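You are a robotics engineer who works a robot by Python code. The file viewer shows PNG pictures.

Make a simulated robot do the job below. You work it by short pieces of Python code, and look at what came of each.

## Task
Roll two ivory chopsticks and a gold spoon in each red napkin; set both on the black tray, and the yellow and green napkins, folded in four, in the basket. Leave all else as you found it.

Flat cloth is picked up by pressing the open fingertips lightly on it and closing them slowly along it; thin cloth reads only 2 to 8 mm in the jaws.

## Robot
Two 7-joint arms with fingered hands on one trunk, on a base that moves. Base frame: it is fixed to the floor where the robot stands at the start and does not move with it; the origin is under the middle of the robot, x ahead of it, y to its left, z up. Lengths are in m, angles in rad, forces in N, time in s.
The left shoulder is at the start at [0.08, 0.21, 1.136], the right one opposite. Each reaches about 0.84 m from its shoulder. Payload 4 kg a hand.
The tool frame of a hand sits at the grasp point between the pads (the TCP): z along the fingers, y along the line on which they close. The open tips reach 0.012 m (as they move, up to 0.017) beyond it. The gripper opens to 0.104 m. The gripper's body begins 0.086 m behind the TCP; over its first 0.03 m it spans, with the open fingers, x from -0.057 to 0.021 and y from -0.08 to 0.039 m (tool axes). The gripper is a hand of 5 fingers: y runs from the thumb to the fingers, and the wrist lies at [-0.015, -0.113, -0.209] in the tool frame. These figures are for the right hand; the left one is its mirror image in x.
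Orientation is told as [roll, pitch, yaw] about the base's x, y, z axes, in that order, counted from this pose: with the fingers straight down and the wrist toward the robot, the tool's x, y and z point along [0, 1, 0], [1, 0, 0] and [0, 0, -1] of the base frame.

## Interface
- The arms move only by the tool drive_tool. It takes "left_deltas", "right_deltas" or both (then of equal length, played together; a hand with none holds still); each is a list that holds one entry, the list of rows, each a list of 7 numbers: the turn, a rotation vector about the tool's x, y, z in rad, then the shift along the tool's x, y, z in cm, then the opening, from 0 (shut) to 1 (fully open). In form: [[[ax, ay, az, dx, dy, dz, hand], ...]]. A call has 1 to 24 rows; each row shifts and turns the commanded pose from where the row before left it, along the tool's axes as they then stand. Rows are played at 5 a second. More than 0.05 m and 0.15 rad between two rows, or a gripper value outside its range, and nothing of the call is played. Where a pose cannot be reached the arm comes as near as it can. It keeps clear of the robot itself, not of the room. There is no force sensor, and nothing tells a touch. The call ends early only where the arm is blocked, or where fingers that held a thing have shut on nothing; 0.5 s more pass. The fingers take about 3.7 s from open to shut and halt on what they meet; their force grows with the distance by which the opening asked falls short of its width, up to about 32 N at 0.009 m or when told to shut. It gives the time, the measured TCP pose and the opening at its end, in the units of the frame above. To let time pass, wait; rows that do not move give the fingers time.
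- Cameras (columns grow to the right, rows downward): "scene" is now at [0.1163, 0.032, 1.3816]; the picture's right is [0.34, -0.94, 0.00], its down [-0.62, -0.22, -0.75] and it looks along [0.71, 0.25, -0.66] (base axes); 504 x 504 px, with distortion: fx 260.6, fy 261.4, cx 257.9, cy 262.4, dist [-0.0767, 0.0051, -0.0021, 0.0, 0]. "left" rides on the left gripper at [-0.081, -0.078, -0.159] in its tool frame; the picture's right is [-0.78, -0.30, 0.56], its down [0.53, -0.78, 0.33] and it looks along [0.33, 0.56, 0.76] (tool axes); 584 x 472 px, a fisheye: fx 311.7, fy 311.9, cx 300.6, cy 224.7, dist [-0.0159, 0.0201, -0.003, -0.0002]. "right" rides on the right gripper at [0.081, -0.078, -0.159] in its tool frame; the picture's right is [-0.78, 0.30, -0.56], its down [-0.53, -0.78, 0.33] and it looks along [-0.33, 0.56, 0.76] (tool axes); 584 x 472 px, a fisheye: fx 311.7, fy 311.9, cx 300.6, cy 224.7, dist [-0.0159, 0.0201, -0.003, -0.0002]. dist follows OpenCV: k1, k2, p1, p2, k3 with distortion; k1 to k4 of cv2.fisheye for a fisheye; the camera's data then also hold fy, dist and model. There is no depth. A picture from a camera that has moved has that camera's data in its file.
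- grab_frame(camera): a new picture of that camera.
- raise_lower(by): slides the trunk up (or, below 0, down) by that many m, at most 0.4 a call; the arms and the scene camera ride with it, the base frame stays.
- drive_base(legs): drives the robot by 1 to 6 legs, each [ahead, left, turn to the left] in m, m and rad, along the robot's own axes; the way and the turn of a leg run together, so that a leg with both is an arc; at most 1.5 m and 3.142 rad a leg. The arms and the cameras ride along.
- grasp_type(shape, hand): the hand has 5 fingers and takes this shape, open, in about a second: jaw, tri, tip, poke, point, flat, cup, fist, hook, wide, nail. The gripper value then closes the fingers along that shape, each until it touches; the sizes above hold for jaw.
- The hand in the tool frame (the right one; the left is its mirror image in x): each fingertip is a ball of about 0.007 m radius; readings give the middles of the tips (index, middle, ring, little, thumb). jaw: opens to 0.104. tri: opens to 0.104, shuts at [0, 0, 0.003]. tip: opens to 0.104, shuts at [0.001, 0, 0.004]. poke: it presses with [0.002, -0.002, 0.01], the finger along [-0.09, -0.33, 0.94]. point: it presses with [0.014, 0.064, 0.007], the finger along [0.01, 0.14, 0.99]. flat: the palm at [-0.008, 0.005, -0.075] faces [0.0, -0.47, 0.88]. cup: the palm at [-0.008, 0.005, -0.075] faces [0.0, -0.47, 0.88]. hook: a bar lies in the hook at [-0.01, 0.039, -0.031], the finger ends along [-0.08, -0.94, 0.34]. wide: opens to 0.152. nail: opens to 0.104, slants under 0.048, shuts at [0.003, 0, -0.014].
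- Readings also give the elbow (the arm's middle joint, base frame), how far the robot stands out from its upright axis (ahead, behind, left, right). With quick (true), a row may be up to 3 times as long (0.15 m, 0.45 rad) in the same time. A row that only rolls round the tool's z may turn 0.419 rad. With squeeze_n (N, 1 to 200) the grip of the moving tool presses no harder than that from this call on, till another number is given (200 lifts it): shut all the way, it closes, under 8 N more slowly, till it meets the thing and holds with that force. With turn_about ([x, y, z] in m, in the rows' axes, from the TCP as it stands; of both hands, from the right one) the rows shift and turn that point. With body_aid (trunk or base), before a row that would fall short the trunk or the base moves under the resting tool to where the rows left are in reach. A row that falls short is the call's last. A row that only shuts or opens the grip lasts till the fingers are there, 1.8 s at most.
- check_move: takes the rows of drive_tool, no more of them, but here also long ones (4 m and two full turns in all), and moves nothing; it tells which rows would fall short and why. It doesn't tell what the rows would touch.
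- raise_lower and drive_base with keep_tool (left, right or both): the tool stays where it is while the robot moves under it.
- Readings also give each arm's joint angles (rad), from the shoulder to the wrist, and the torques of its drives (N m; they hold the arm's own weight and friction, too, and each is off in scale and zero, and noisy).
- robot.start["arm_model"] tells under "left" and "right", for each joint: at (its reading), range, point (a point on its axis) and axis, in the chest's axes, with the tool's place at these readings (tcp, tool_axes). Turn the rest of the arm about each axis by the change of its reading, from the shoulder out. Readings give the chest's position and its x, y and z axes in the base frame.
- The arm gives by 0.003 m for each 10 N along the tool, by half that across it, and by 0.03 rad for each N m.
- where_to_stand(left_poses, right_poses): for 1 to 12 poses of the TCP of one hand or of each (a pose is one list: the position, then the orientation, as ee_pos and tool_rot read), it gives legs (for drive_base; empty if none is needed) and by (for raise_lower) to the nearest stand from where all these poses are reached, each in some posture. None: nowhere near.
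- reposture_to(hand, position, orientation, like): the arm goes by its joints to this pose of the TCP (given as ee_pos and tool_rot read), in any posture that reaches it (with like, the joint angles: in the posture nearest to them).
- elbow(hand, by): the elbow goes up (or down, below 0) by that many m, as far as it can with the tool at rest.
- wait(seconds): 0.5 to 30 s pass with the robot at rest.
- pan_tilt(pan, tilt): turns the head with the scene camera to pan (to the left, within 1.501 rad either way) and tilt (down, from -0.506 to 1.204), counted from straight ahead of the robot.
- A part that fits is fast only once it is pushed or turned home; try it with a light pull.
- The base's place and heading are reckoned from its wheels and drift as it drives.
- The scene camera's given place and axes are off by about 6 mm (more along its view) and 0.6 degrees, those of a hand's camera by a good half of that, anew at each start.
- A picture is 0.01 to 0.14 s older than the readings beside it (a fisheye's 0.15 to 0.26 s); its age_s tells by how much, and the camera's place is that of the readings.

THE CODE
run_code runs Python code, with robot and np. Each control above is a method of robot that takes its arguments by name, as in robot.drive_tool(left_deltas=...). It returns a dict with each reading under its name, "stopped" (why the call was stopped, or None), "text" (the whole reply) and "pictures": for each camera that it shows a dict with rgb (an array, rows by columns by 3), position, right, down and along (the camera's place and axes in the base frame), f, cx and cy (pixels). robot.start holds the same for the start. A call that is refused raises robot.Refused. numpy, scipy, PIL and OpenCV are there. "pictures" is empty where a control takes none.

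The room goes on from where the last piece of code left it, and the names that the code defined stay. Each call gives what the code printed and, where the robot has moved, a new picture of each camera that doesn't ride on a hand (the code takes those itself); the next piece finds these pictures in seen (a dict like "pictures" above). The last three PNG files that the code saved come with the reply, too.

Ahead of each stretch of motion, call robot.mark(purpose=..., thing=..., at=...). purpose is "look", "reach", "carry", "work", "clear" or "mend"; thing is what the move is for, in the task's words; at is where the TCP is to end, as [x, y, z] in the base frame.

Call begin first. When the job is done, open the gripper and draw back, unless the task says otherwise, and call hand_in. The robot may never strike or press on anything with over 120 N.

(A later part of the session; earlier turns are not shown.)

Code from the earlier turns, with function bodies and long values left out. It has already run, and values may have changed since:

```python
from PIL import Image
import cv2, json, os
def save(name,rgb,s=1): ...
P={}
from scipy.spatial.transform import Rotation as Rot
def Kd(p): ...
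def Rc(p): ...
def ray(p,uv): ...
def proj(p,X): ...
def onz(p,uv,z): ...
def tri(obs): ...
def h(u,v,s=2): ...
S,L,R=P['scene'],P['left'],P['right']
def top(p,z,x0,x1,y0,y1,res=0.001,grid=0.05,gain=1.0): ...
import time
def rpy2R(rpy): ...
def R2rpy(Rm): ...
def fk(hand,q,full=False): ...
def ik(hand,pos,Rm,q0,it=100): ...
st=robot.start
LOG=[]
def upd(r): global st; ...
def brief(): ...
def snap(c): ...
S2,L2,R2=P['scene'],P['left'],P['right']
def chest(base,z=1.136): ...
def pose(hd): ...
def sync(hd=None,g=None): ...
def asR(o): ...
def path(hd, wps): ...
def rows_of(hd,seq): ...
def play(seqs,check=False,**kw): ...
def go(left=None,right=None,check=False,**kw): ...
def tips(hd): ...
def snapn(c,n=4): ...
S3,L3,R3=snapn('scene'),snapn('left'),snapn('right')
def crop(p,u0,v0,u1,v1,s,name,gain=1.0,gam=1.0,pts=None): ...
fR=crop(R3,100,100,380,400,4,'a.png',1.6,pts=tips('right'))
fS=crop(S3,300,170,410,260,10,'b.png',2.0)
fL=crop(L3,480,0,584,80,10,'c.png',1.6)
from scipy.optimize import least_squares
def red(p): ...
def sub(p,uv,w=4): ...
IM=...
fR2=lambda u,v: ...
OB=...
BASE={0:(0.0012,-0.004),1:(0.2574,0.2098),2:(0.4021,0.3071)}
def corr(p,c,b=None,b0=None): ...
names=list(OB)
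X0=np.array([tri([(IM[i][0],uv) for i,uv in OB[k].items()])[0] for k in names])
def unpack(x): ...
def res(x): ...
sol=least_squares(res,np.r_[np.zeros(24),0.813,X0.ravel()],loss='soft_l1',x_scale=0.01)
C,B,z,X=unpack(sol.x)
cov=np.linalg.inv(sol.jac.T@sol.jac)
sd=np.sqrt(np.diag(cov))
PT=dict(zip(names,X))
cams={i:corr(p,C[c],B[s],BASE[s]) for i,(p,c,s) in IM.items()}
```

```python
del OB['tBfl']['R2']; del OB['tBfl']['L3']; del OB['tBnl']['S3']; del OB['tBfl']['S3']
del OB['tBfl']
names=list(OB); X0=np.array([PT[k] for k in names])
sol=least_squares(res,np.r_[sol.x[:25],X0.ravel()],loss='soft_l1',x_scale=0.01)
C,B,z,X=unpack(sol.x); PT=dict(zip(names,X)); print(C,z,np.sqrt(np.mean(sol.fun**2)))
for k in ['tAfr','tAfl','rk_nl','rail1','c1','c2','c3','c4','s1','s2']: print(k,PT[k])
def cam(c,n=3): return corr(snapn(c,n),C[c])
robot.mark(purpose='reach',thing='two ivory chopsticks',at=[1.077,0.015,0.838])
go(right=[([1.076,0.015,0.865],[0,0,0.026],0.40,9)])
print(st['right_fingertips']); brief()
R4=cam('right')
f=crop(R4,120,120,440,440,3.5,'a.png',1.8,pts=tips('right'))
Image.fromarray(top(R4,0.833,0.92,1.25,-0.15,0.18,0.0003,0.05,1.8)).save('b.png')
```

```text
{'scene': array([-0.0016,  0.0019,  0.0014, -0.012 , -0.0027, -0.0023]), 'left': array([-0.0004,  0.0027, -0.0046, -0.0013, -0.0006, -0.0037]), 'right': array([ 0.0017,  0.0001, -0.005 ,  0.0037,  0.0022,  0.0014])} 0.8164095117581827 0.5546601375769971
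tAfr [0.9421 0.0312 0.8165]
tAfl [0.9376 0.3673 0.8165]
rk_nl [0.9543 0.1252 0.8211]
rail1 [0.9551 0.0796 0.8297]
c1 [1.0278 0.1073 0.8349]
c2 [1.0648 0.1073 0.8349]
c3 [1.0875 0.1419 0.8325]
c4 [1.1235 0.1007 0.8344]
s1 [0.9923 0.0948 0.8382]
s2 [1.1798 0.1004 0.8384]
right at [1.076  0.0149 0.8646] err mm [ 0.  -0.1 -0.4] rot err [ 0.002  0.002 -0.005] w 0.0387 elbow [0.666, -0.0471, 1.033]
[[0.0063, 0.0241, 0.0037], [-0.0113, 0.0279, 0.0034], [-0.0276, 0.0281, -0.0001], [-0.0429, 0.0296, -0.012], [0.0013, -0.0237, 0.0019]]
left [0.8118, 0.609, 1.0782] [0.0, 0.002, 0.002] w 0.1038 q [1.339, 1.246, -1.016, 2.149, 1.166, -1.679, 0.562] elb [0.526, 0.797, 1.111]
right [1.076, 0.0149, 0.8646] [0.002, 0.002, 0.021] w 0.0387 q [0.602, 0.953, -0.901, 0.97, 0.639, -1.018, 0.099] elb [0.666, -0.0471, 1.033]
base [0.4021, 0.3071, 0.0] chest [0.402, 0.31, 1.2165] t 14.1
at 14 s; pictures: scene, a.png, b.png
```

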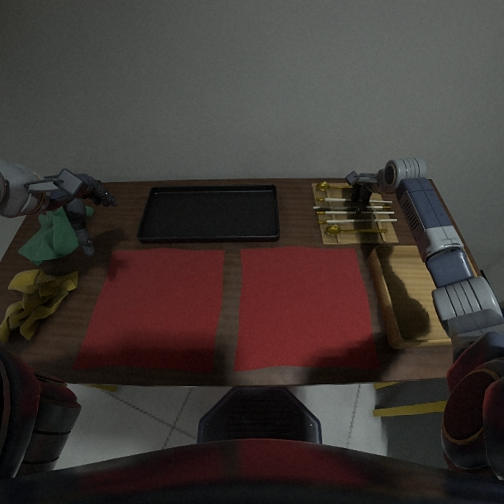

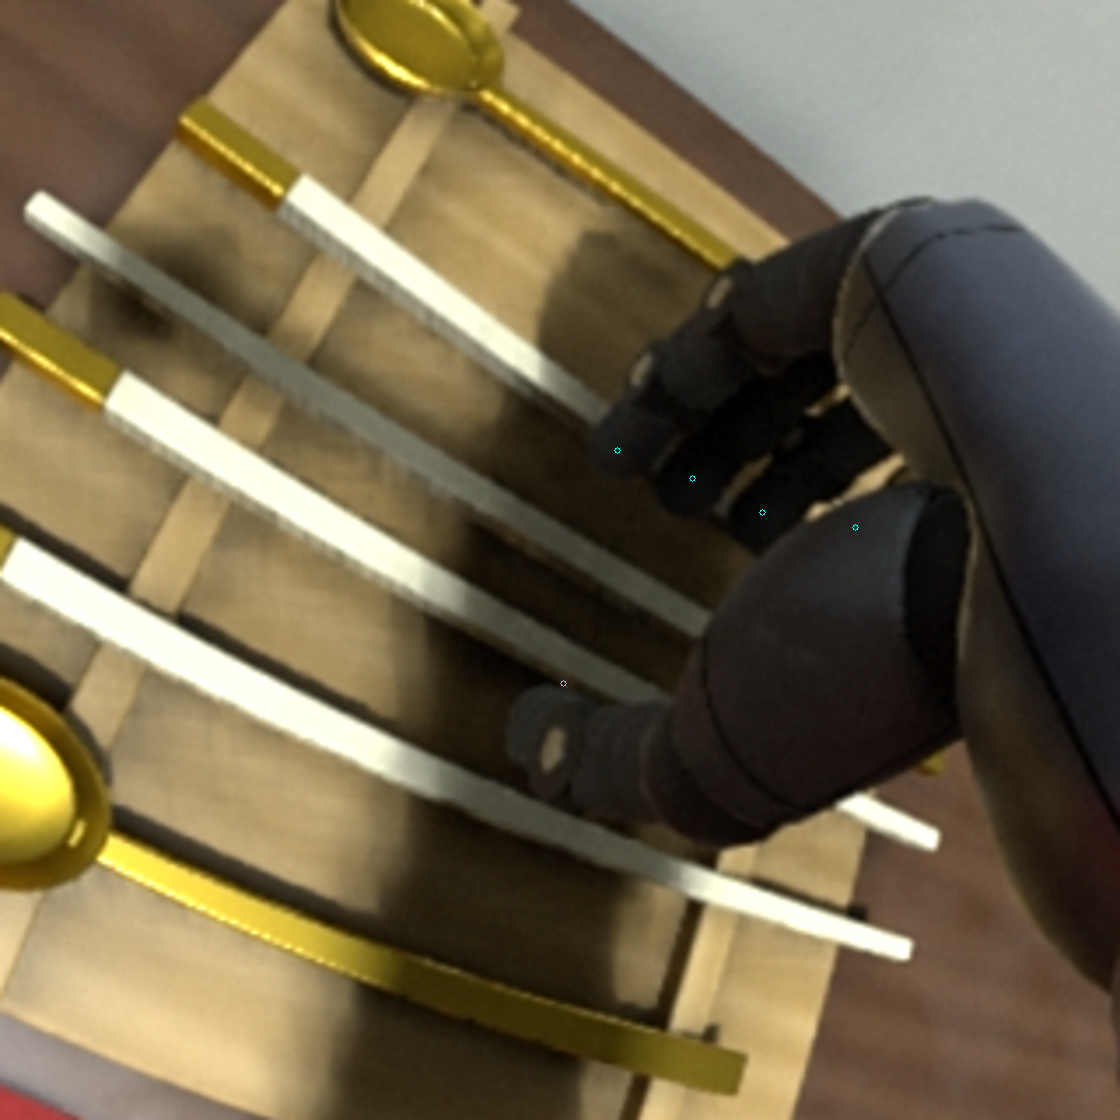

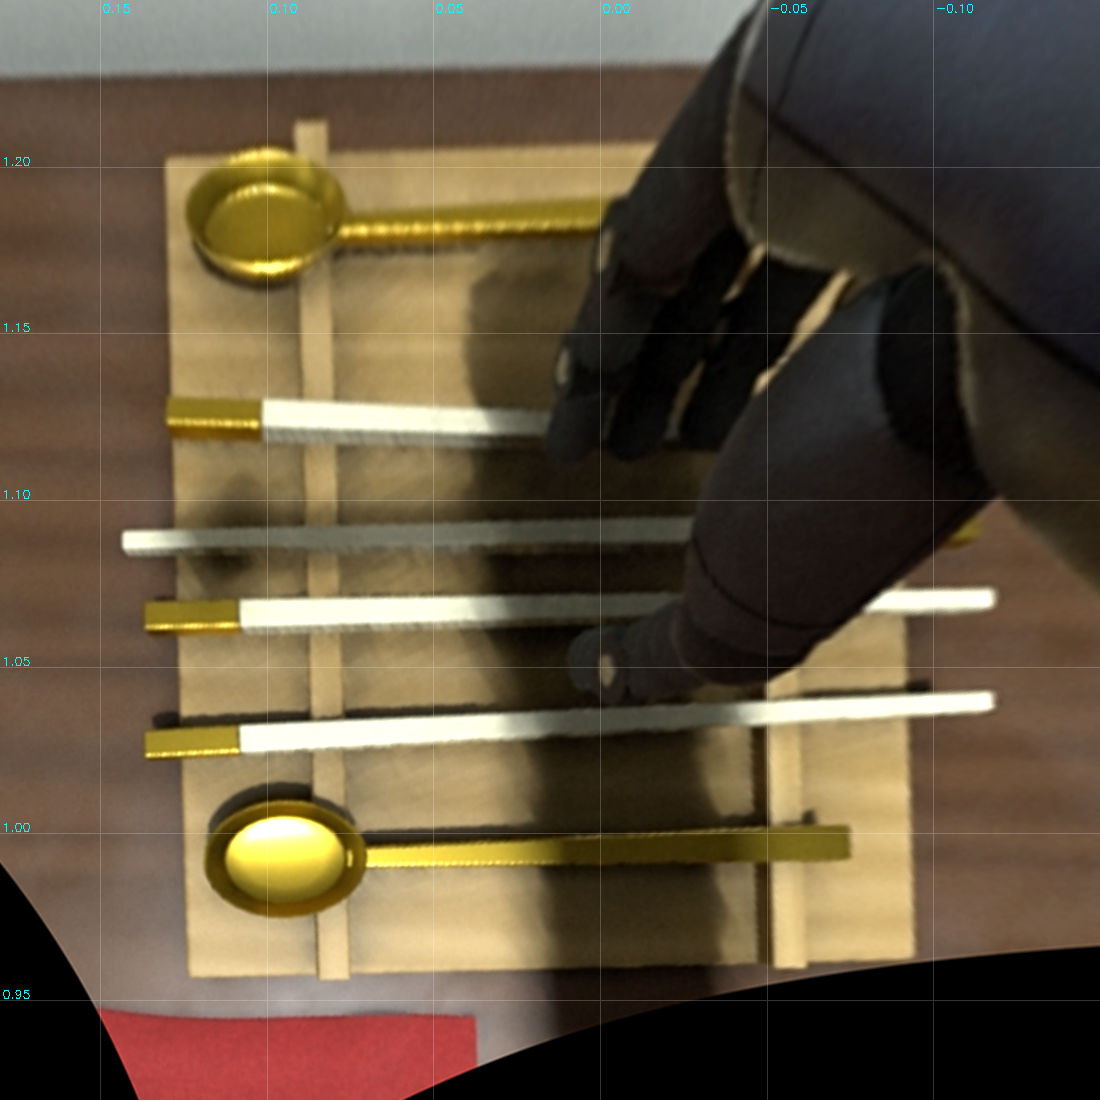

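```python
r=robot.grab_frame(camera='right'); print(r.keys())
upd(robot.wait(seconds=0.5)); print(st['right_fingertips'],st['right_width'],st['right_ee_pos'])
R4r=snapn('right',3)
IM['R4']=(R4r,'right',2)
OB['c1']['R4']=f(10,557); OB['c2']['R4']=f(118,390); OB['c3']['R4']=f(34,205); OB['c4']['R4']=f(293,188)
OB['rk_nl']['R4']=proj(R4,onz(R4,proj(R4,[[0.957,0.1233,0.833]]),0.82))[0]
OB['rk_fl']['R4']=proj(R4,[[1.2027,0.1305,0.833]])[0]
OB['tAfr']['R4']=proj(R4,[[0.9452,0.0372,0.833]])[0]
OB['rk_nr']['R4']=proj(R4,[[0.9625,-0.0945,0.833]])[0]
OB['rail1']['R4']=proj(R4,[[0.956,0.080,0.833]])[0]
X0=np.array([PT[k] for k in names])
sol=least_squares(res,np.r_[sol.x[:25],X0.ravel()],loss='soft_l1',x_scale=0.01)
C,B,z,X=unpack(sol.x); PT=dict(zip(names,X)); print(C,z,np.sqrt(np.mean(sol.fun**2)),np.sqrt(np.linalg.inv(sol.jac.T@sol.jac)[24,24]))
for k in ['tAfr','tAfl','rk_nl','rk_nr','rk_fl','rail1','c1','c2','c3','c4','s1','s2']: print(k,PT[k])
R4=corr(R4r,C['right'])
f=crop(R4,120,120,440,440,3.5,'a.png',1.8,gam=0.7,pts=tips('right'))
```

```text
dict_keys(['stopped', 'text', 'taken', 'pictures'])
[[0.0059, 0.0262, 0.004], [-0.0109, 0.0279, 0.0039], [-0.0276, 0.0281, -0.0001], [-0.0429, 0.0296, -0.012], [-0.0001, -0.0289, 0.0033]] 0.0405 [1.076, 0.0145, 0.8649]
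{'scene': array([-0.0021,  0.0017,  0.002 , -0.012 , -0.0023, -0.0016]), 'left': array([-0.0001,  0.0024, -0.004 , -0.0013, -0.0012, -0.0033]), 'right': array([ 0.0014,  0.0002, -0.0046,  0.0041,  0.0024,  0.0021])} 0.8165031725618884 0.5643150224884549 0.002131315215459391
tAfr [0.9417 0.0321 0.8167]
tAfl [0.9377 0.3676 0.8166]
rk_nl [0.9549 0.1251 0.82  ]
rk_nr [ 0.9609 -0.1048  0.8222]
rk_fl [1.2159 0.1323 0.821 ]
rail1 [0.9555 0.0796 0.8289]
c1 [1.0285 0.1074 0.8341]
c2 [1.0661 0.107  0.8335]
c3 [1.088 0.142 0.832]
c4 [1.1251 0.1008 0.8333]
s1 [0.9927 0.095  0.8376]
s2 [1.1801 0.1005 0.838 ]
at 15 s; pictures: scene, a.png
```

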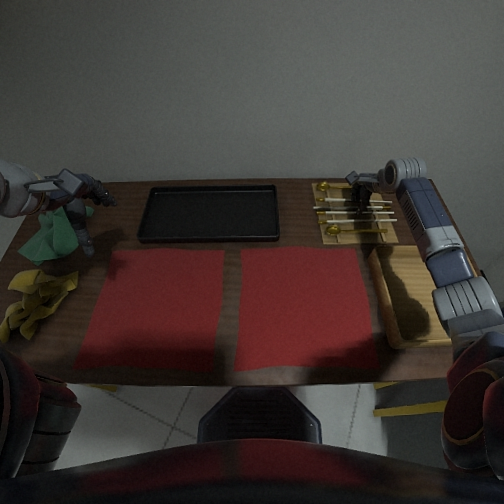

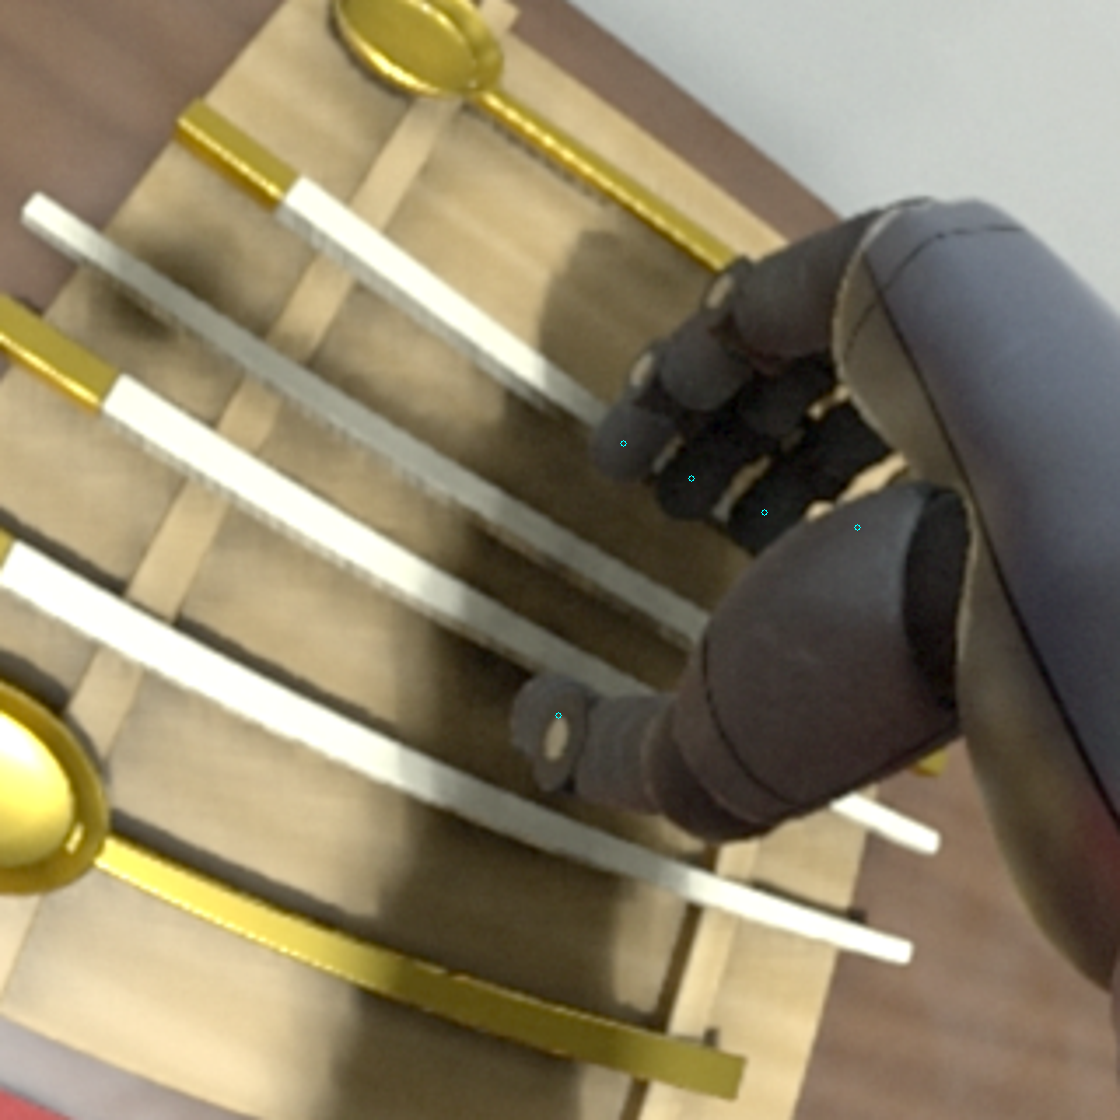

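```python
go(right=[([1.078,0.015,0.8355],None,None,4)])
go(right=[(None,None,0.12,4),(None,None,0.0,2),(None,None,0.0,1)],squeeze_n=10)
print(st['right_fingertips'])
robot.mark(purpose='carry',thing='two ivory chopsticks',at=[0.852,0.585,0.83])
go(right=[([1.075,0.015,0.875],None,None,4)])
print(st['right_fingertips'])
R5=cam('right'); f=crop(R5,60,100,460,440,3,'a.png',1.8,gam=0.8,pts=tips('right'))
```

```text
right at [1.079  0.0148 0.8402] err mm [ 1.  -0.2  4.7] rot err [-0.002 -0.011 -0.003] w 0.0405 elbow [0.665, -0.044, 1.03]
right at [1.0791 0.015  0.8374] err mm [1.1 0.  1.9] rot err [ 0.002 -0.002 -0.003] w 0.0138 elbow [0.666, -0.044, 1.03]
[[0.0061, 0.0142, 0.0039], [-0.011, 0.0142, 0.0032], [-0.0278, 0.0138, 0.001], [-0.0421, 0.0108, -0.0116], [0.0011, -0.0099, 0.0021]]
right at [1.0754 0.0141 0.875 ] err mm [ 0.4 -0.9  0. ] rot err [ 0.002  0.003 -0.003] w 0.0135 elbow [0.667, -0.051, 1.038]
[[0.0061, 0.0142, 0.0039], [-0.0114, 0.0147, 0.0028], [-0.0278, 0.0138, 0.001], [-0.0421, 0.0108, -0.0116], [0.0011, -0.0099, 0.0021]]
at 28 s; pictures: scene, a.png
```

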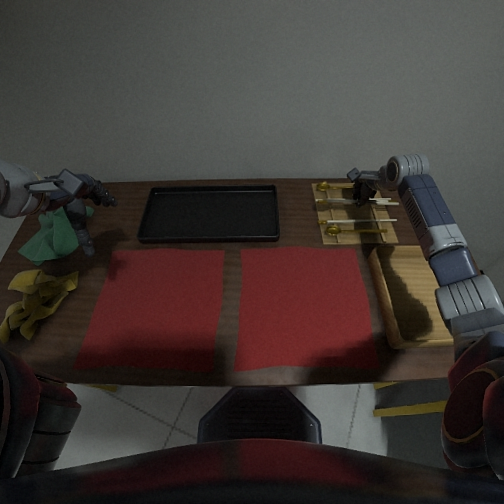

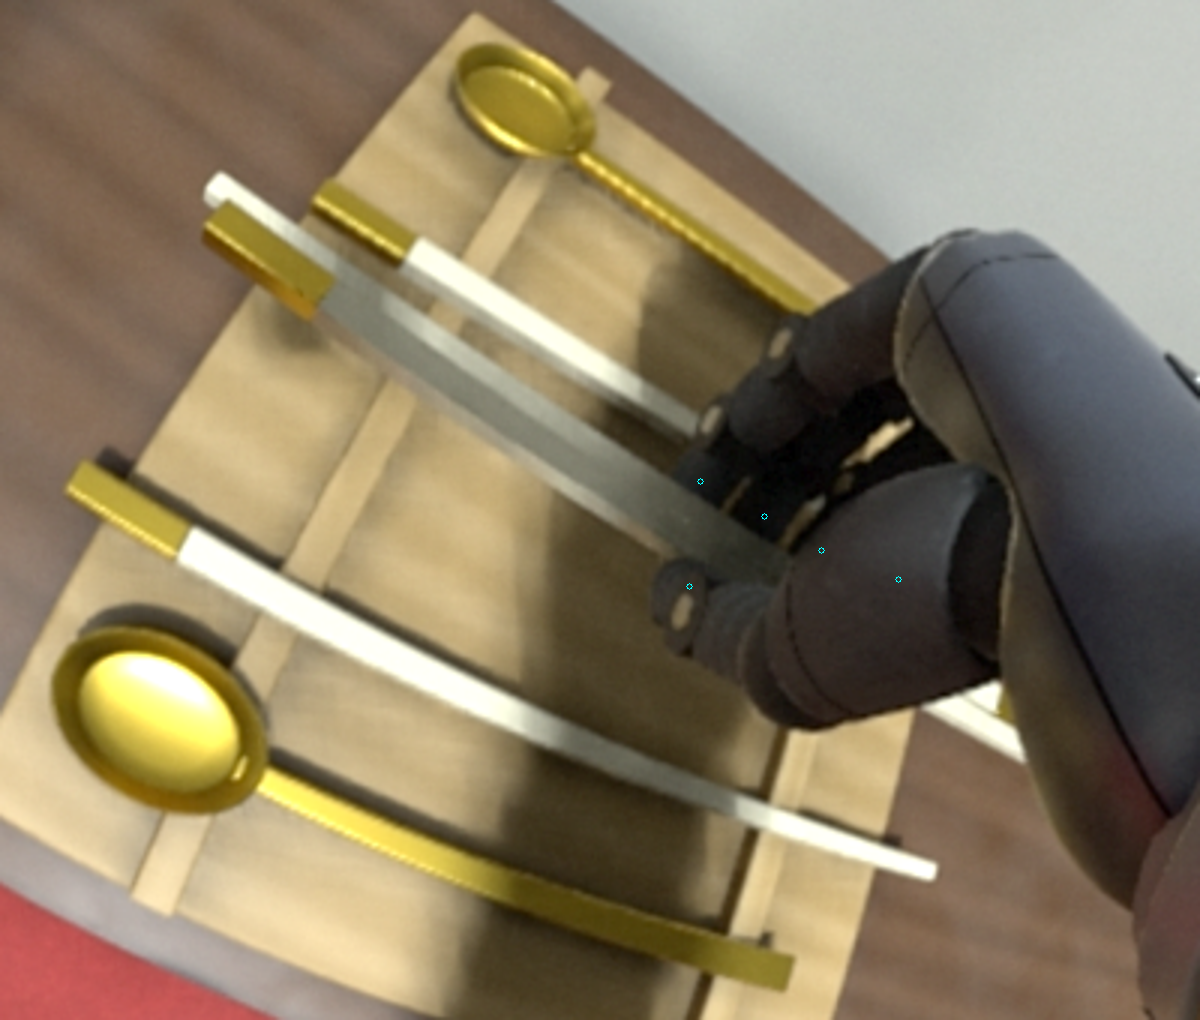

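```python
for l in LOG[-5:]: print(l['clock'],l['right_ee_pos'],l['right_joint torques'])
Lw=[([0.78,0.86,1.08],[0,0,0.3],None,9),(None,None,None,9)]
Rw=[([1.0,0.12,0.915],None,None,5),([0.875,0.48,0.895],None,None,9),([0.848,0.585,0.85],[0,0,0.018],None,5)]
go(left=Lw,right=Rw,check=True)
```

```text
14.1 [1.076, 0.0149, 0.8646] [-0.12, 13.62, 1.83, 4.18, -0.14, 0.85, 0.28]
14.6 [1.076, 0.0145, 0.8649] [0.13, 13.01, 1.68, 4.58, -0.15, 0.97, 0.24]
15.8 [1.079, 0.0148, 0.8402] [-0.44, 8.9, 0.19, 2.49, -0.1, 0.21, 0.27]
26.3 [1.0791, 0.015, 0.8374] [-0.06, 10.98, 0.73, 3.34, -0.07, 0.24, 0.17]
27.7 [1.0754, 0.0141, 0.875] [0.52, 12.92, 1.65, 4.75, -0.22, 0.88, 0.3]
every row is in reach
left fingertips at the last pose, as now bent (base frame): [[0.836, 0.871, 1.078], [0.832, 0.888, 1.077], [0.828, 0.904, 1.081], [0.821, 0.918, 1.1], [0.723, 0.842, 1.078]]
right fingertips at the last pose, as now bent (base frame): [[0.863, 0.591, 0.848], [0.864, 0.574, 0.849], [0.863, 0.558, 0.851], [0.86, 0.543, 0.864], [0.84, 0.586, 0.85]]
at 31 s; pictures: scene
```

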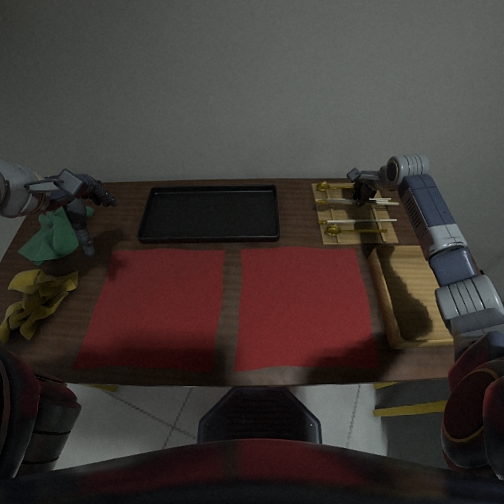

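```python
def tq(hd): return np.array(st[hd+'_joint torques'])
go(left=Lw,right=Rw); print(tq('right'))
R6=cam('right'); 
print(st['right_fingertips'])
save('a.png',np.clip(R6['rgb']*1.5,0,255).astype(np.uint8),2)
go(right=[([0.848,0.585,0.834],None,None,3)]); print(tq('right'),st['right_fingertips'])
R7=cam('right'); f=crop(R7,60,100,460,440,3,'b.png',1.8,gam=0.8,pts=tips('right'))
```

```text
left at [0.7792 0.8598 1.0807] err mm [-0.8 -0.2  0.7] rot err [-0.001  0.004  0.002] w 0.1038 elbow [0.434, 0.795, 1.104]
right at [0.8488 0.5848 0.8518] err mm [ 0.8 -0.2  1.8] rot err [-0.     0.004 -0.004] w 0.0126 elbow [0.675, 0.271, 1.066]
[-0.31 15.21  0.76  3.32 -0.94  0.16  0.29]
[[0.0057, 0.0148, 0.0039], [-0.0109, 0.0152, 0.0039], [-0.0278, 0.0138, 0.001], [-0.0421, 0.0108, -0.0116], [0.0011, -0.0099, 0.0021]]
right at [0.8489 0.5845 0.8365] err mm [ 0.9 -0.5  2.5] rot err [-0.     0.005 -0.004] w 0.0126 elbow [0.672, 0.272, 1.063]
[-0.3  14.77  0.38  3.31 -0.91  0.33  0.26] [[0.006, 0.0143, 0.0043], [-0.0107, 0.0149, 0.003], [-0.0278, 0.0138, 0.001], [-0.0421, 0.0108, -0.0116], [0.0006, -0.0089, 0.0009]]
at 41 s; pictures: scene, a.png, b.png
```

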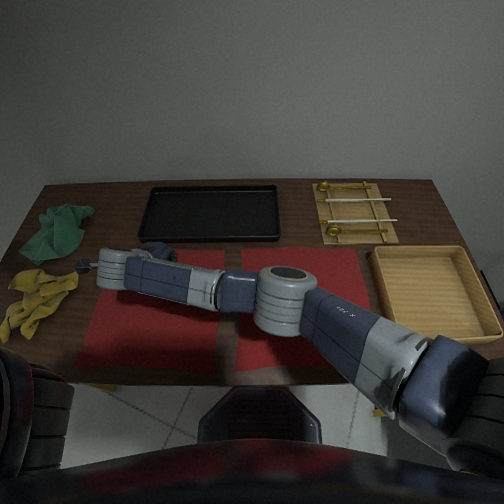

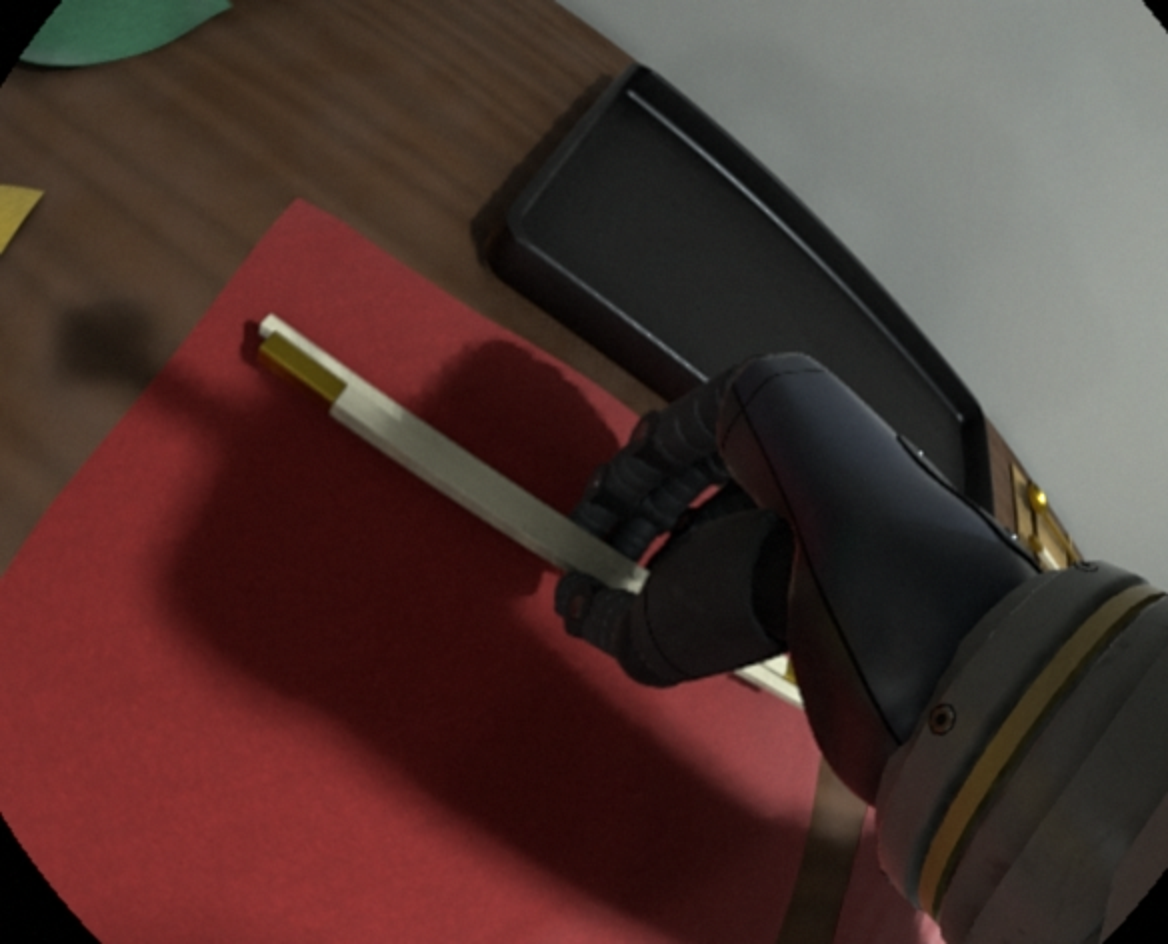

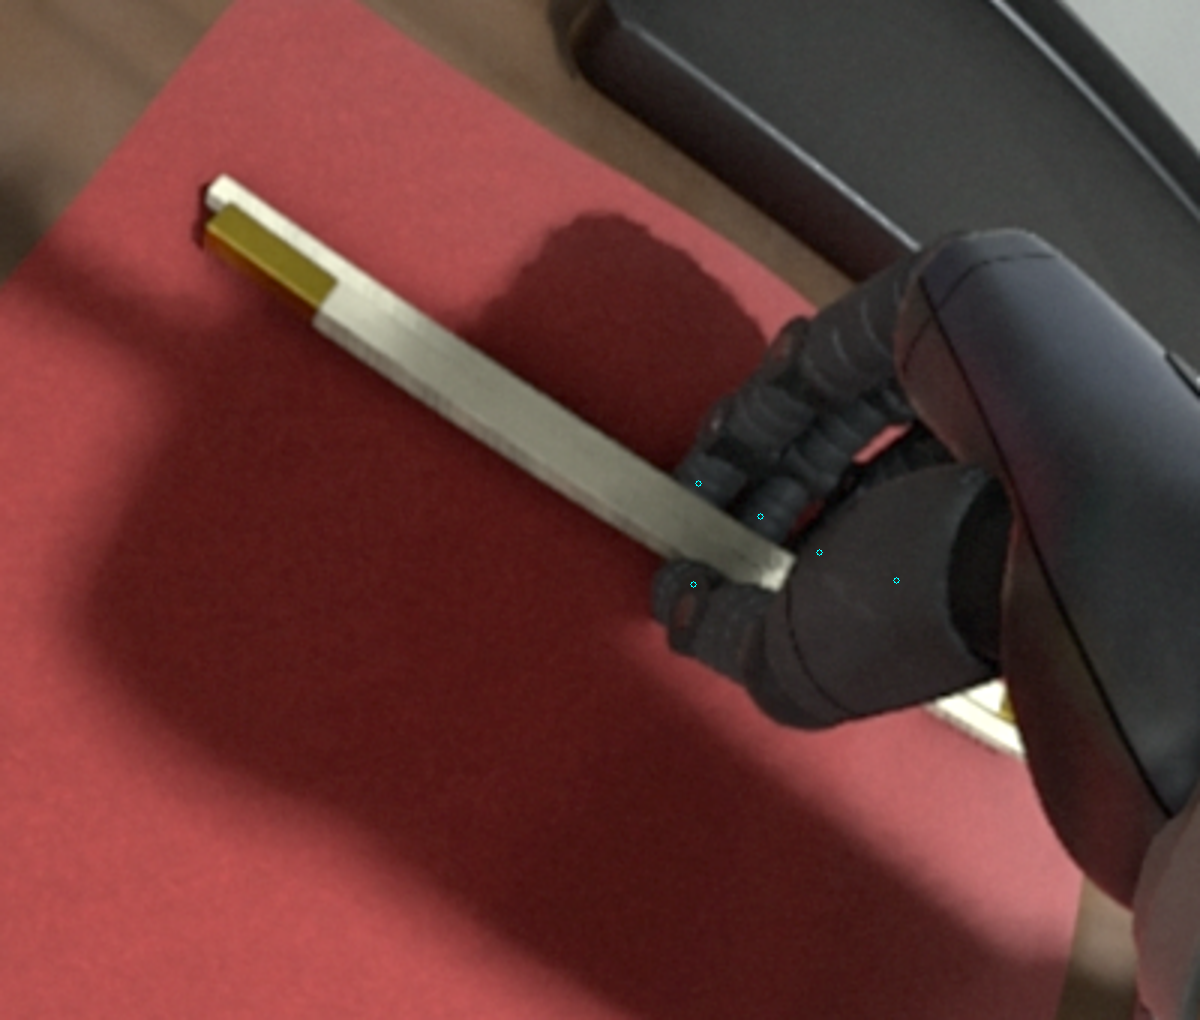

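```python
go(right=[([0.848,0.585,0.8275],None,None,2)]); print(tq('right'),st['right_fingertips'])
robot.mark(purpose='clear',thing='two ivory chopsticks',at=[0.86,0.55,0.89])
go(right=[(None,None,0.28,1)]); print(tq('right'),st['right_fingertips'])
R8=cam('right'); f=crop(R8,60,100,460,440,3,'b.png',1.8,gam=0.8,pts=tips('right'))
go(right=[([0.852,0.58,0.88],None,None,3)])
R9=cam('right'); Image.fromarray(top(R9,0.82,0.7,1.0,0.4,0.8,0.0004,0.05,1.8)).save('a.png')
```

```text
right at [0.8491 0.5851 0.8318] err mm [1.1 0.1 4.3] rot err [ 0.002  0.002 -0.004] w 0.0126 elbow [0.67, 0.273, 1.062]
[ 0.17 12.46  0.04  3.12 -0.53  0.17  0.23] [[0.006, 0.0143, 0.0043], [-0.011, 0.0135, 0.0023], [-0.0269, 0.0135, 0.0008], [-0.0421, 0.0108, -0.0116], [0.0008, -0.0099, 0.0019]]
right at [0.8487 0.5855 0.8318] err mm [0.7 0.5 4.3] rot err [ 0.002  0.002 -0.002] w 0.0348 elbow [0.67, 0.273, 1.062]
[ 0.6  12.78  0.14  2.61 -0.6   0.06  0.17] [[0.0067, 0.0226, 0.0042], [-0.0109, 0.0239, 0.0047], [-0.0269, 0.0195, -0.0002], [-0.0428, 0.0224, -0.0123], [-0.0001, -0.0263, 0.0032]]
right at [0.8524 0.5793 0.8826] err mm [ 0.4 -0.7  2.6] rot err [-0.     0.004 -0.004] w 0.0309 elbow [0.687, 0.264, 1.074]
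at 46 s; pictures: scene, b.png, a.png
```

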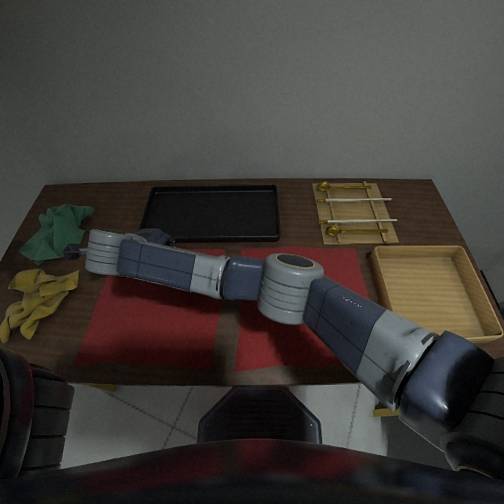

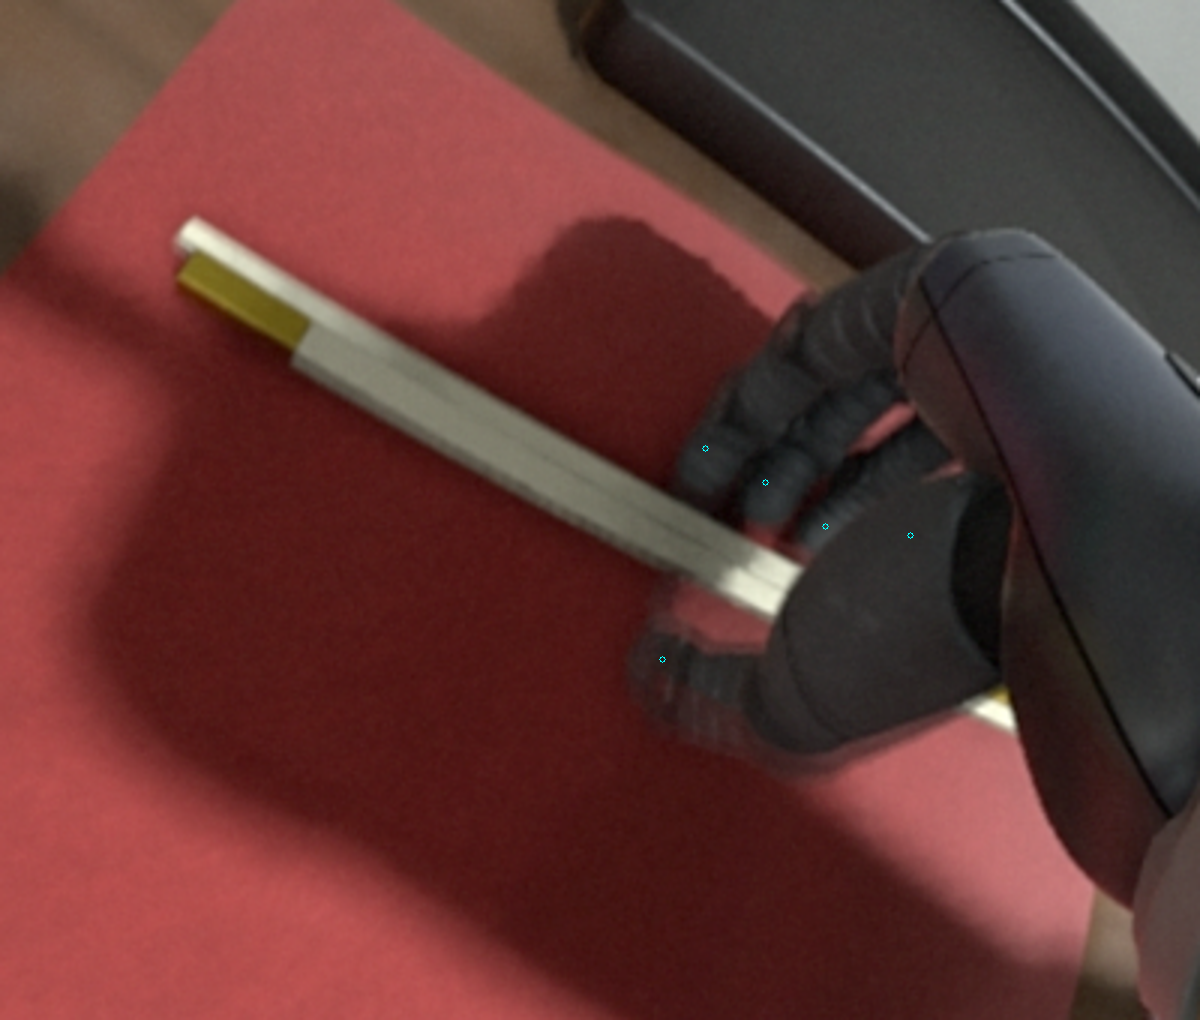

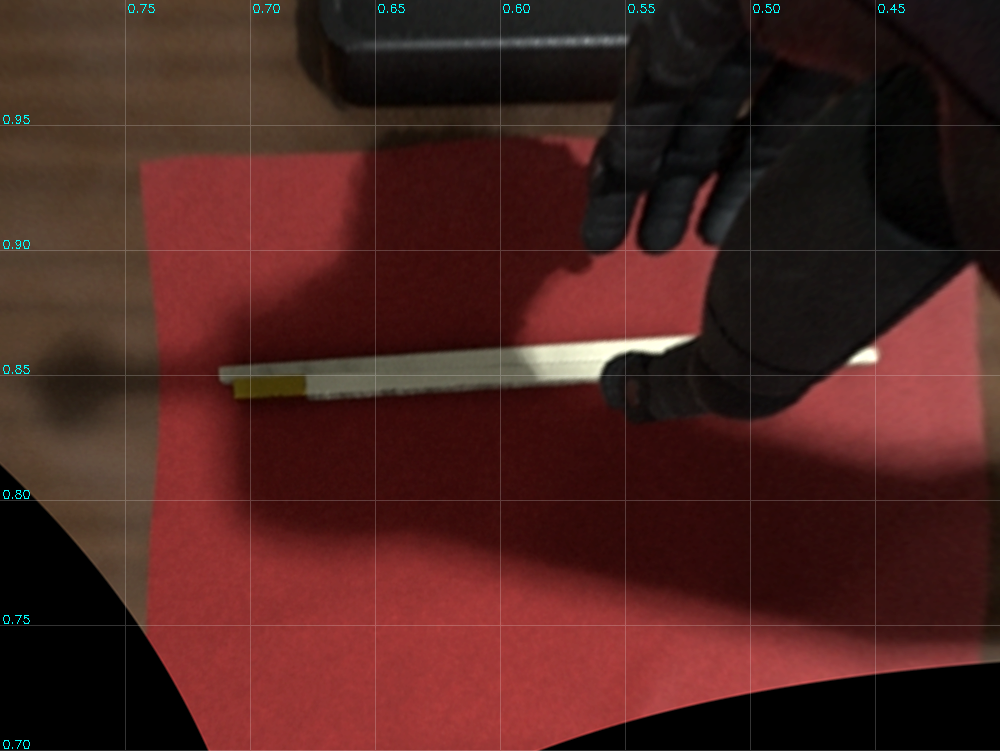

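```python
def cam(c,n=3):
    time.sleep(0.3); return corr(snapn(c,n),C[c])
robot.mark(purpose='reach',thing='gold spoon',at=[0.994,0.034,0.837])
go(right=[([0.90,0.40,0.91],None,None,5),([0.985,0.08,0.895],None,None,8),([0.993,0.034,0.853],[0,0,0.02],None,4)]); print(tq('right'),st['right_fingertips'])
R8=cam('right'); f=crop(R8,60,100,460,440,3,'b.png',1.8,gam=0.8,pts=tips('right'))
Image.fromarray(top(R8,0.833,0.92,1.25,-0.15,0.18,0.0003,0.05,1.8)).save('a.png')
go(right=[([0.993,0.034,0.8365],None,None,3)]); print(tq('right'),st['right_fingertips'])
R9=cam('right'); f=crop(R9,60,100,460,440,3,'c.png',1.8,gam=0.8,pts=tips('right'))
```

```text
right at [0.993  0.0336 0.8531] err mm [ 0.  -0.4  0.1] rot err [-0.     0.005 -0.006] w 0.0306 elbow [0.597, -0.056, 0.988]
[-0.11  9.59  1.79  4.59 -0.26  0.97  0.26] [[0.0062, 0.0226, 0.0036], [-0.0107, 0.0222, 0.0046], [-0.0268, 0.0219, 0.0001], [-0.0428, 0.0239, -0.0126], [-0.0002, -0.0228, 0.0026]]
right at [0.9935 0.0342 0.8415] err mm [0.5 0.2 5. ] rot err [-0.002 -0.009 -0.006] w 0.0309 elbow [0.592, -0.052, 0.983]
[ 0.48  6.71  0.04  2.49 -0.13  0.01  0.25] [[0.0062, 0.0226, 0.0036], [-0.0107, 0.0218, 0.0046], [-0.0268, 0.0219, 0.0001], [-0.0428, 0.0239, -0.0126], [-0.0002, -0.0228, 0.0026]]
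at 52 s; pictures: scene, b.png, a.png, c.png
```

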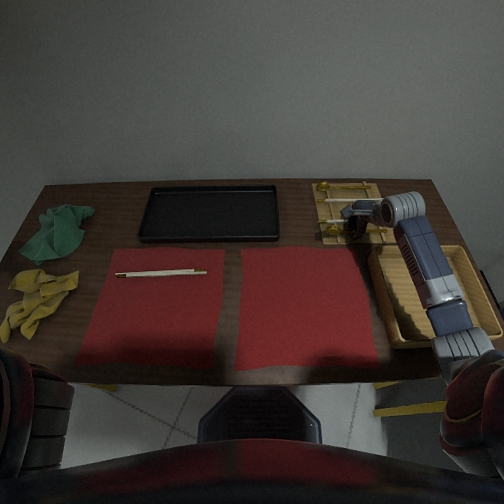

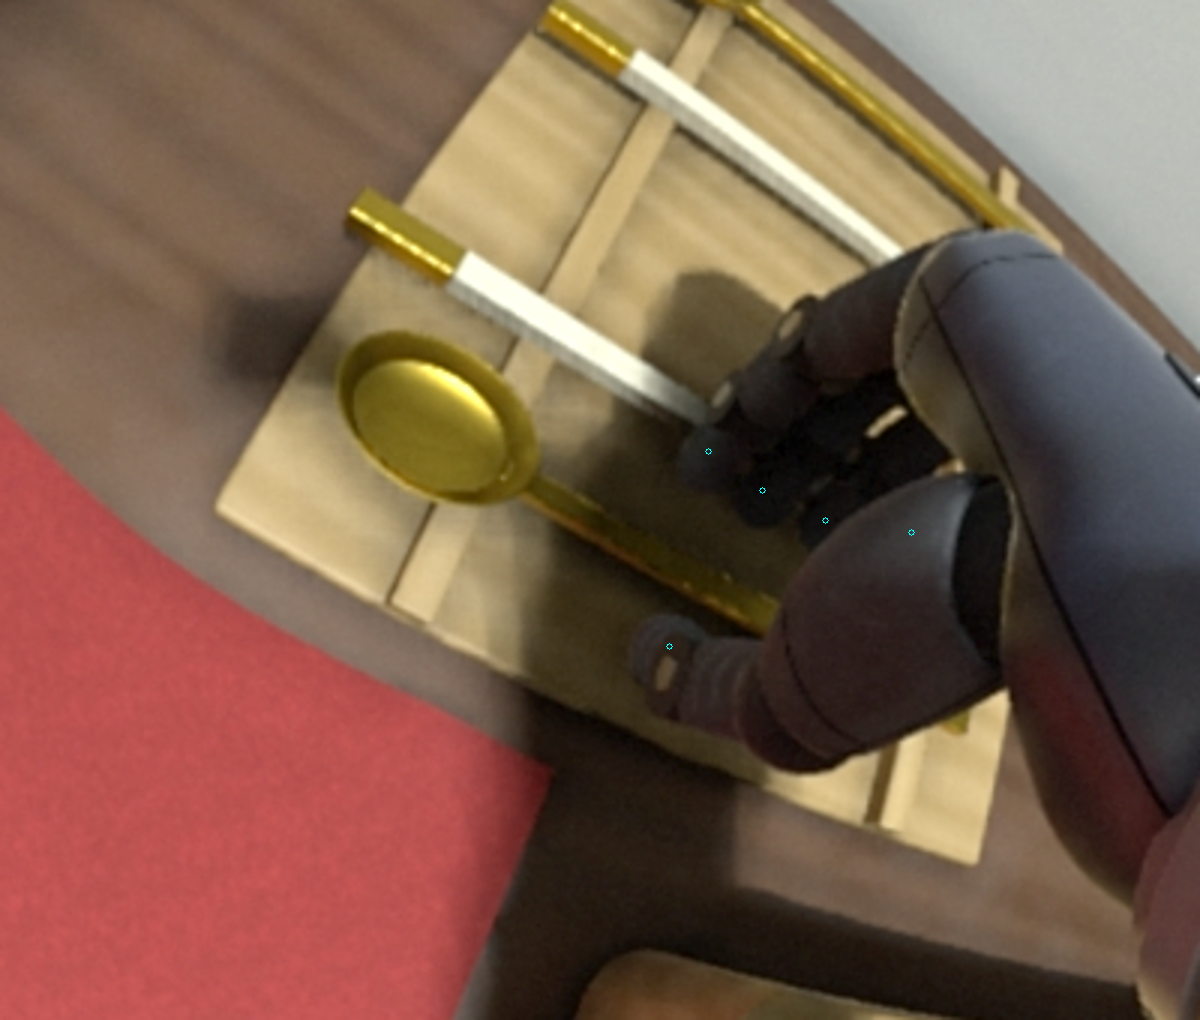

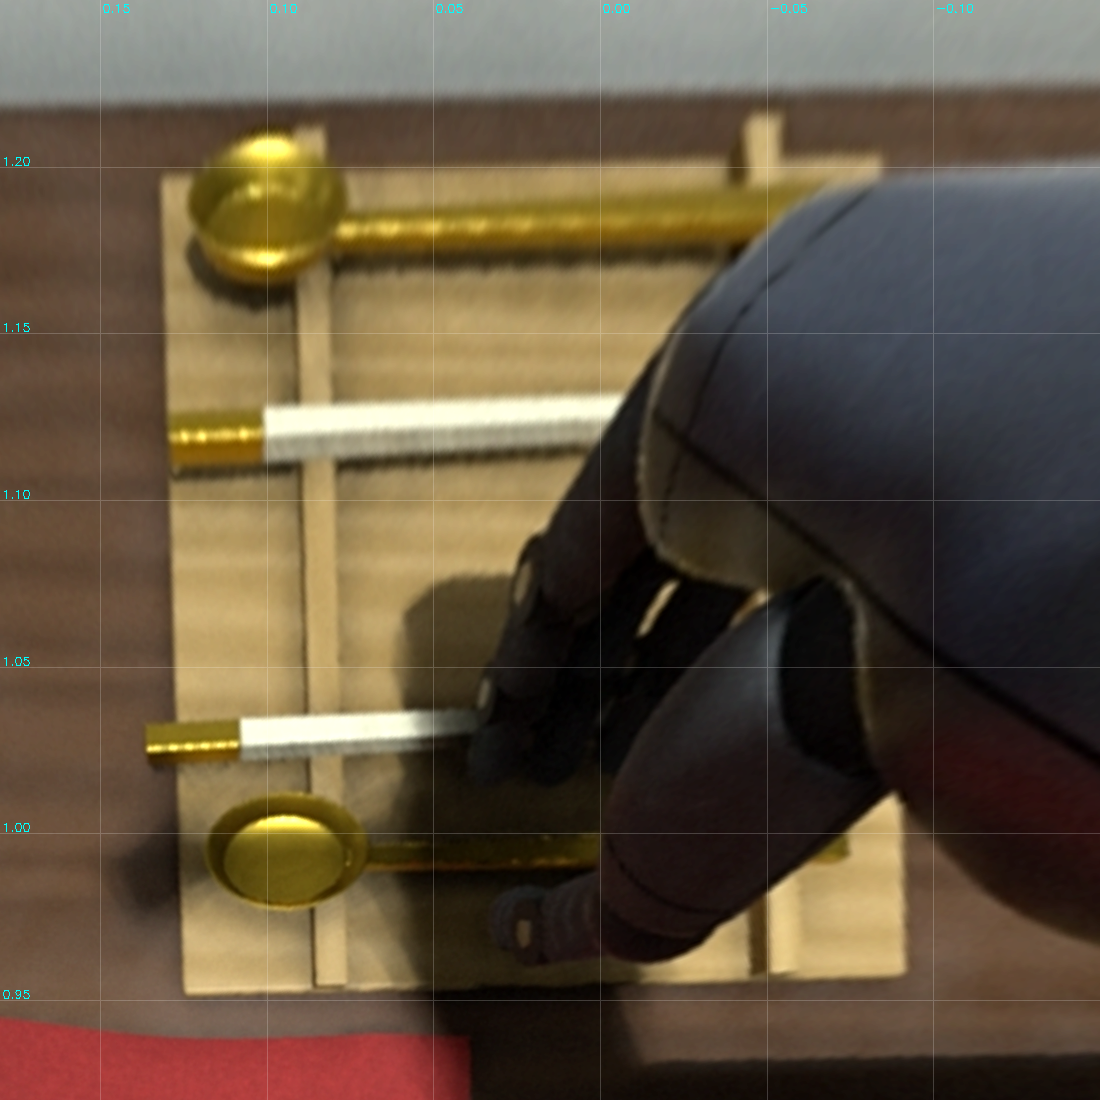

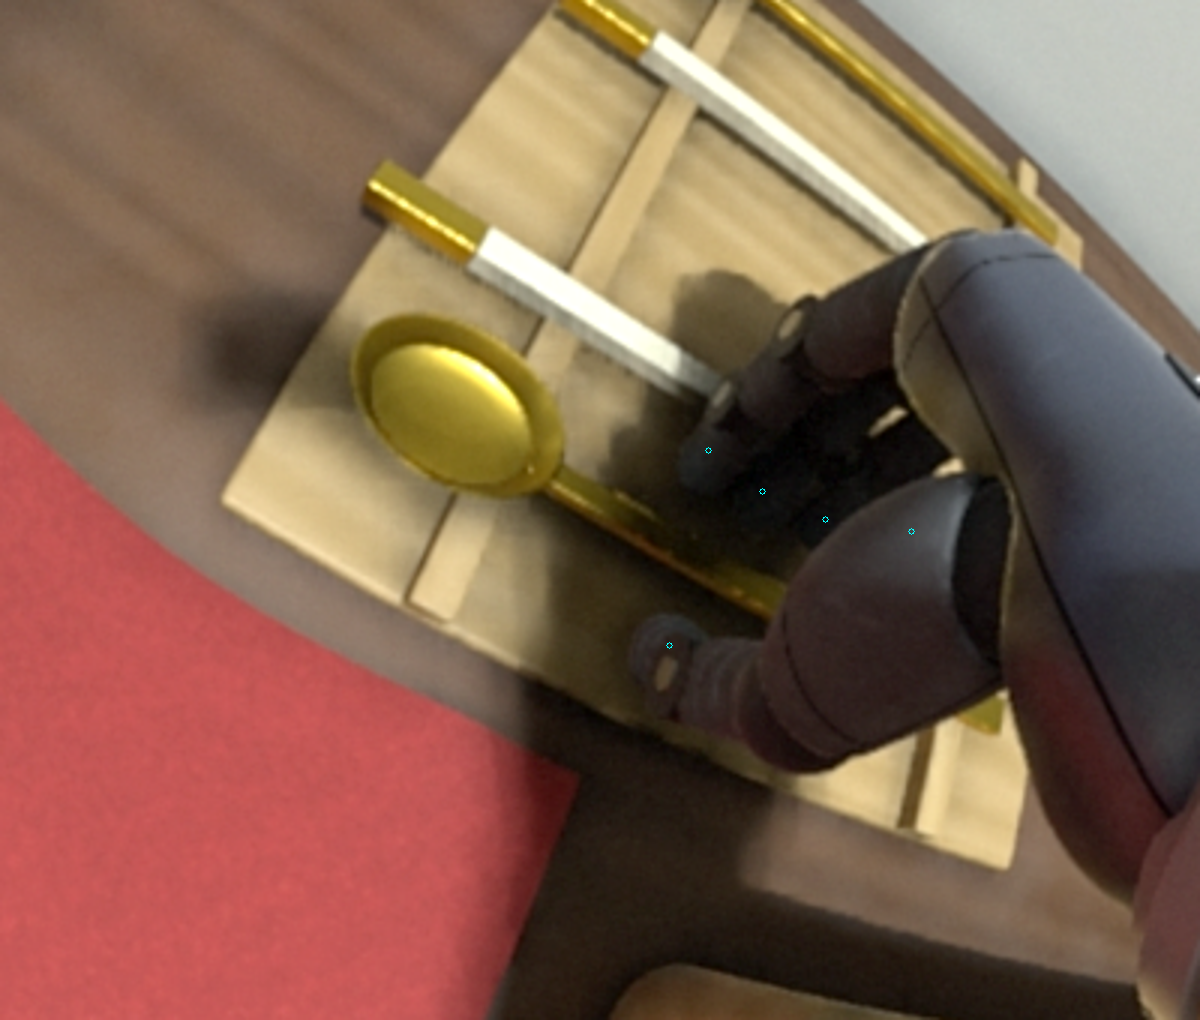

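```python
upd(robot.wait(seconds=1.0)); print(st['right_ee_pos'],st['right_tool_rot'],tq('right'),st['right_fingertips'],st['chest position'])
for l in LOG[-12:]: print(l['clock'],l['right_ee_pos'],l['chest position'],l['chest axes'][2],l['right_joint torques'])
```

```text
[0.9934, 0.0335, 0.8413] [-0.002, -0.009, 0.012] [-0.37  6.95  0.22  2.59  0.11  0.03  0.27] [[0.0062, 0.0226, 0.0036], [-0.0112, 0.0209, 0.0033], [-0.0268, 0.0219, 0.0001], [-0.0428, 0.0239, -0.0126], [-0.0002, -0.0228, 0.0026]] [0.4003, 0.3108, 1.2168]
14.6 [1.076, 0.0145, 0.8649] [0.402, 0.31, 1.2165] [0.0025, 0.0003, 1.0] [0.13, 13.01, 1.68, 4.58, -0.15, 0.97, 0.24]
15.8 [1.079, 0.0148, 0.8402] [0.4003, 0.3105, 1.2171] [0.0011, 0.0007, 1.0] [-0.44, 8.9, 0.19, 2.49, -0.1, 0.21, 0.27]
26.3 [1.0791, 0.015, 0.8374] [0.4016, 0.3102, 1.217] [0.0022, 0.0005, 1.0] [-0.06, 10.98, 0.73, 3.34, -0.07, 0.24, 0.17]
27.7 [1.0754, 0.0141, 0.875] [0.4021, 0.31, 1.217] [0.0026, 0.0002, 1.0] [0.52, 12.92, 1.65, 4.75, -0.22, 0.88, 0.3]
37.4 [0.8488, 0.5848, 0.8518] [0.4012, 0.3126, 1.2168] [0.0019, 0.0024, 1.0] [-0.31, 15.21, 0.76, 3.32, -0.94, 0.16, 0.29]
39.8 [0.8489, 0.5845, 0.8365] [0.4012, 0.3126, 1.2168] [0.0019, 0.0024, 1.0] [-0.3, 14.77, 0.38, 3.31, -0.91, 0.33, 0.26]
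43.4 [0.8491, 0.5851, 0.8318] [0.4008, 0.3123, 1.2169] [0.0015, 0.0022, 1.0] [0.17, 12.46, 0.04, 3.12, -0.53, 0.17, 0.23]
44.7 [0.8487, 0.5855, 0.8318] [0.4006, 0.3125, 1.2168] [0.0014, 0.0023, 1.0] [0.6, 12.78, 0.14, 2.61, -0.6, 0.06, 0.17]
46.5 [0.8524, 0.5793, 0.8826] [0.4013, 0.3127, 1.2162] [0.0019, 0.0025, 1.0] [0.12, 14.08, 0.87, 3.42, -0.87, 0.23, 0.22]
51.0 [0.993, 0.0336, 0.8531] [0.4013, 0.3106, 1.2168] [0.002, 0.0007, 1.0] [-0.11, 9.59, 1.79, 4.59, -0.26, 0.97, 0.26]
52.1 [0.9935, 0.0342, 0.8415] [0.4002, 0.3111, 1.2169] [0.001, 0.0012, 1.0] [0.48, 6.71, 0.04, 2.49, -0.13, 0.01, 0.25]
53.1 [0.9934, 0.0335, 0.8413] [0.4003, 0.3108, 1.2168] [0.0011, 0.0009, 1.0] [-0.37, 6.95, 0.22, 2.59, 0.11, 0.03, 0.27]
at 53 s; pictures: scene
```

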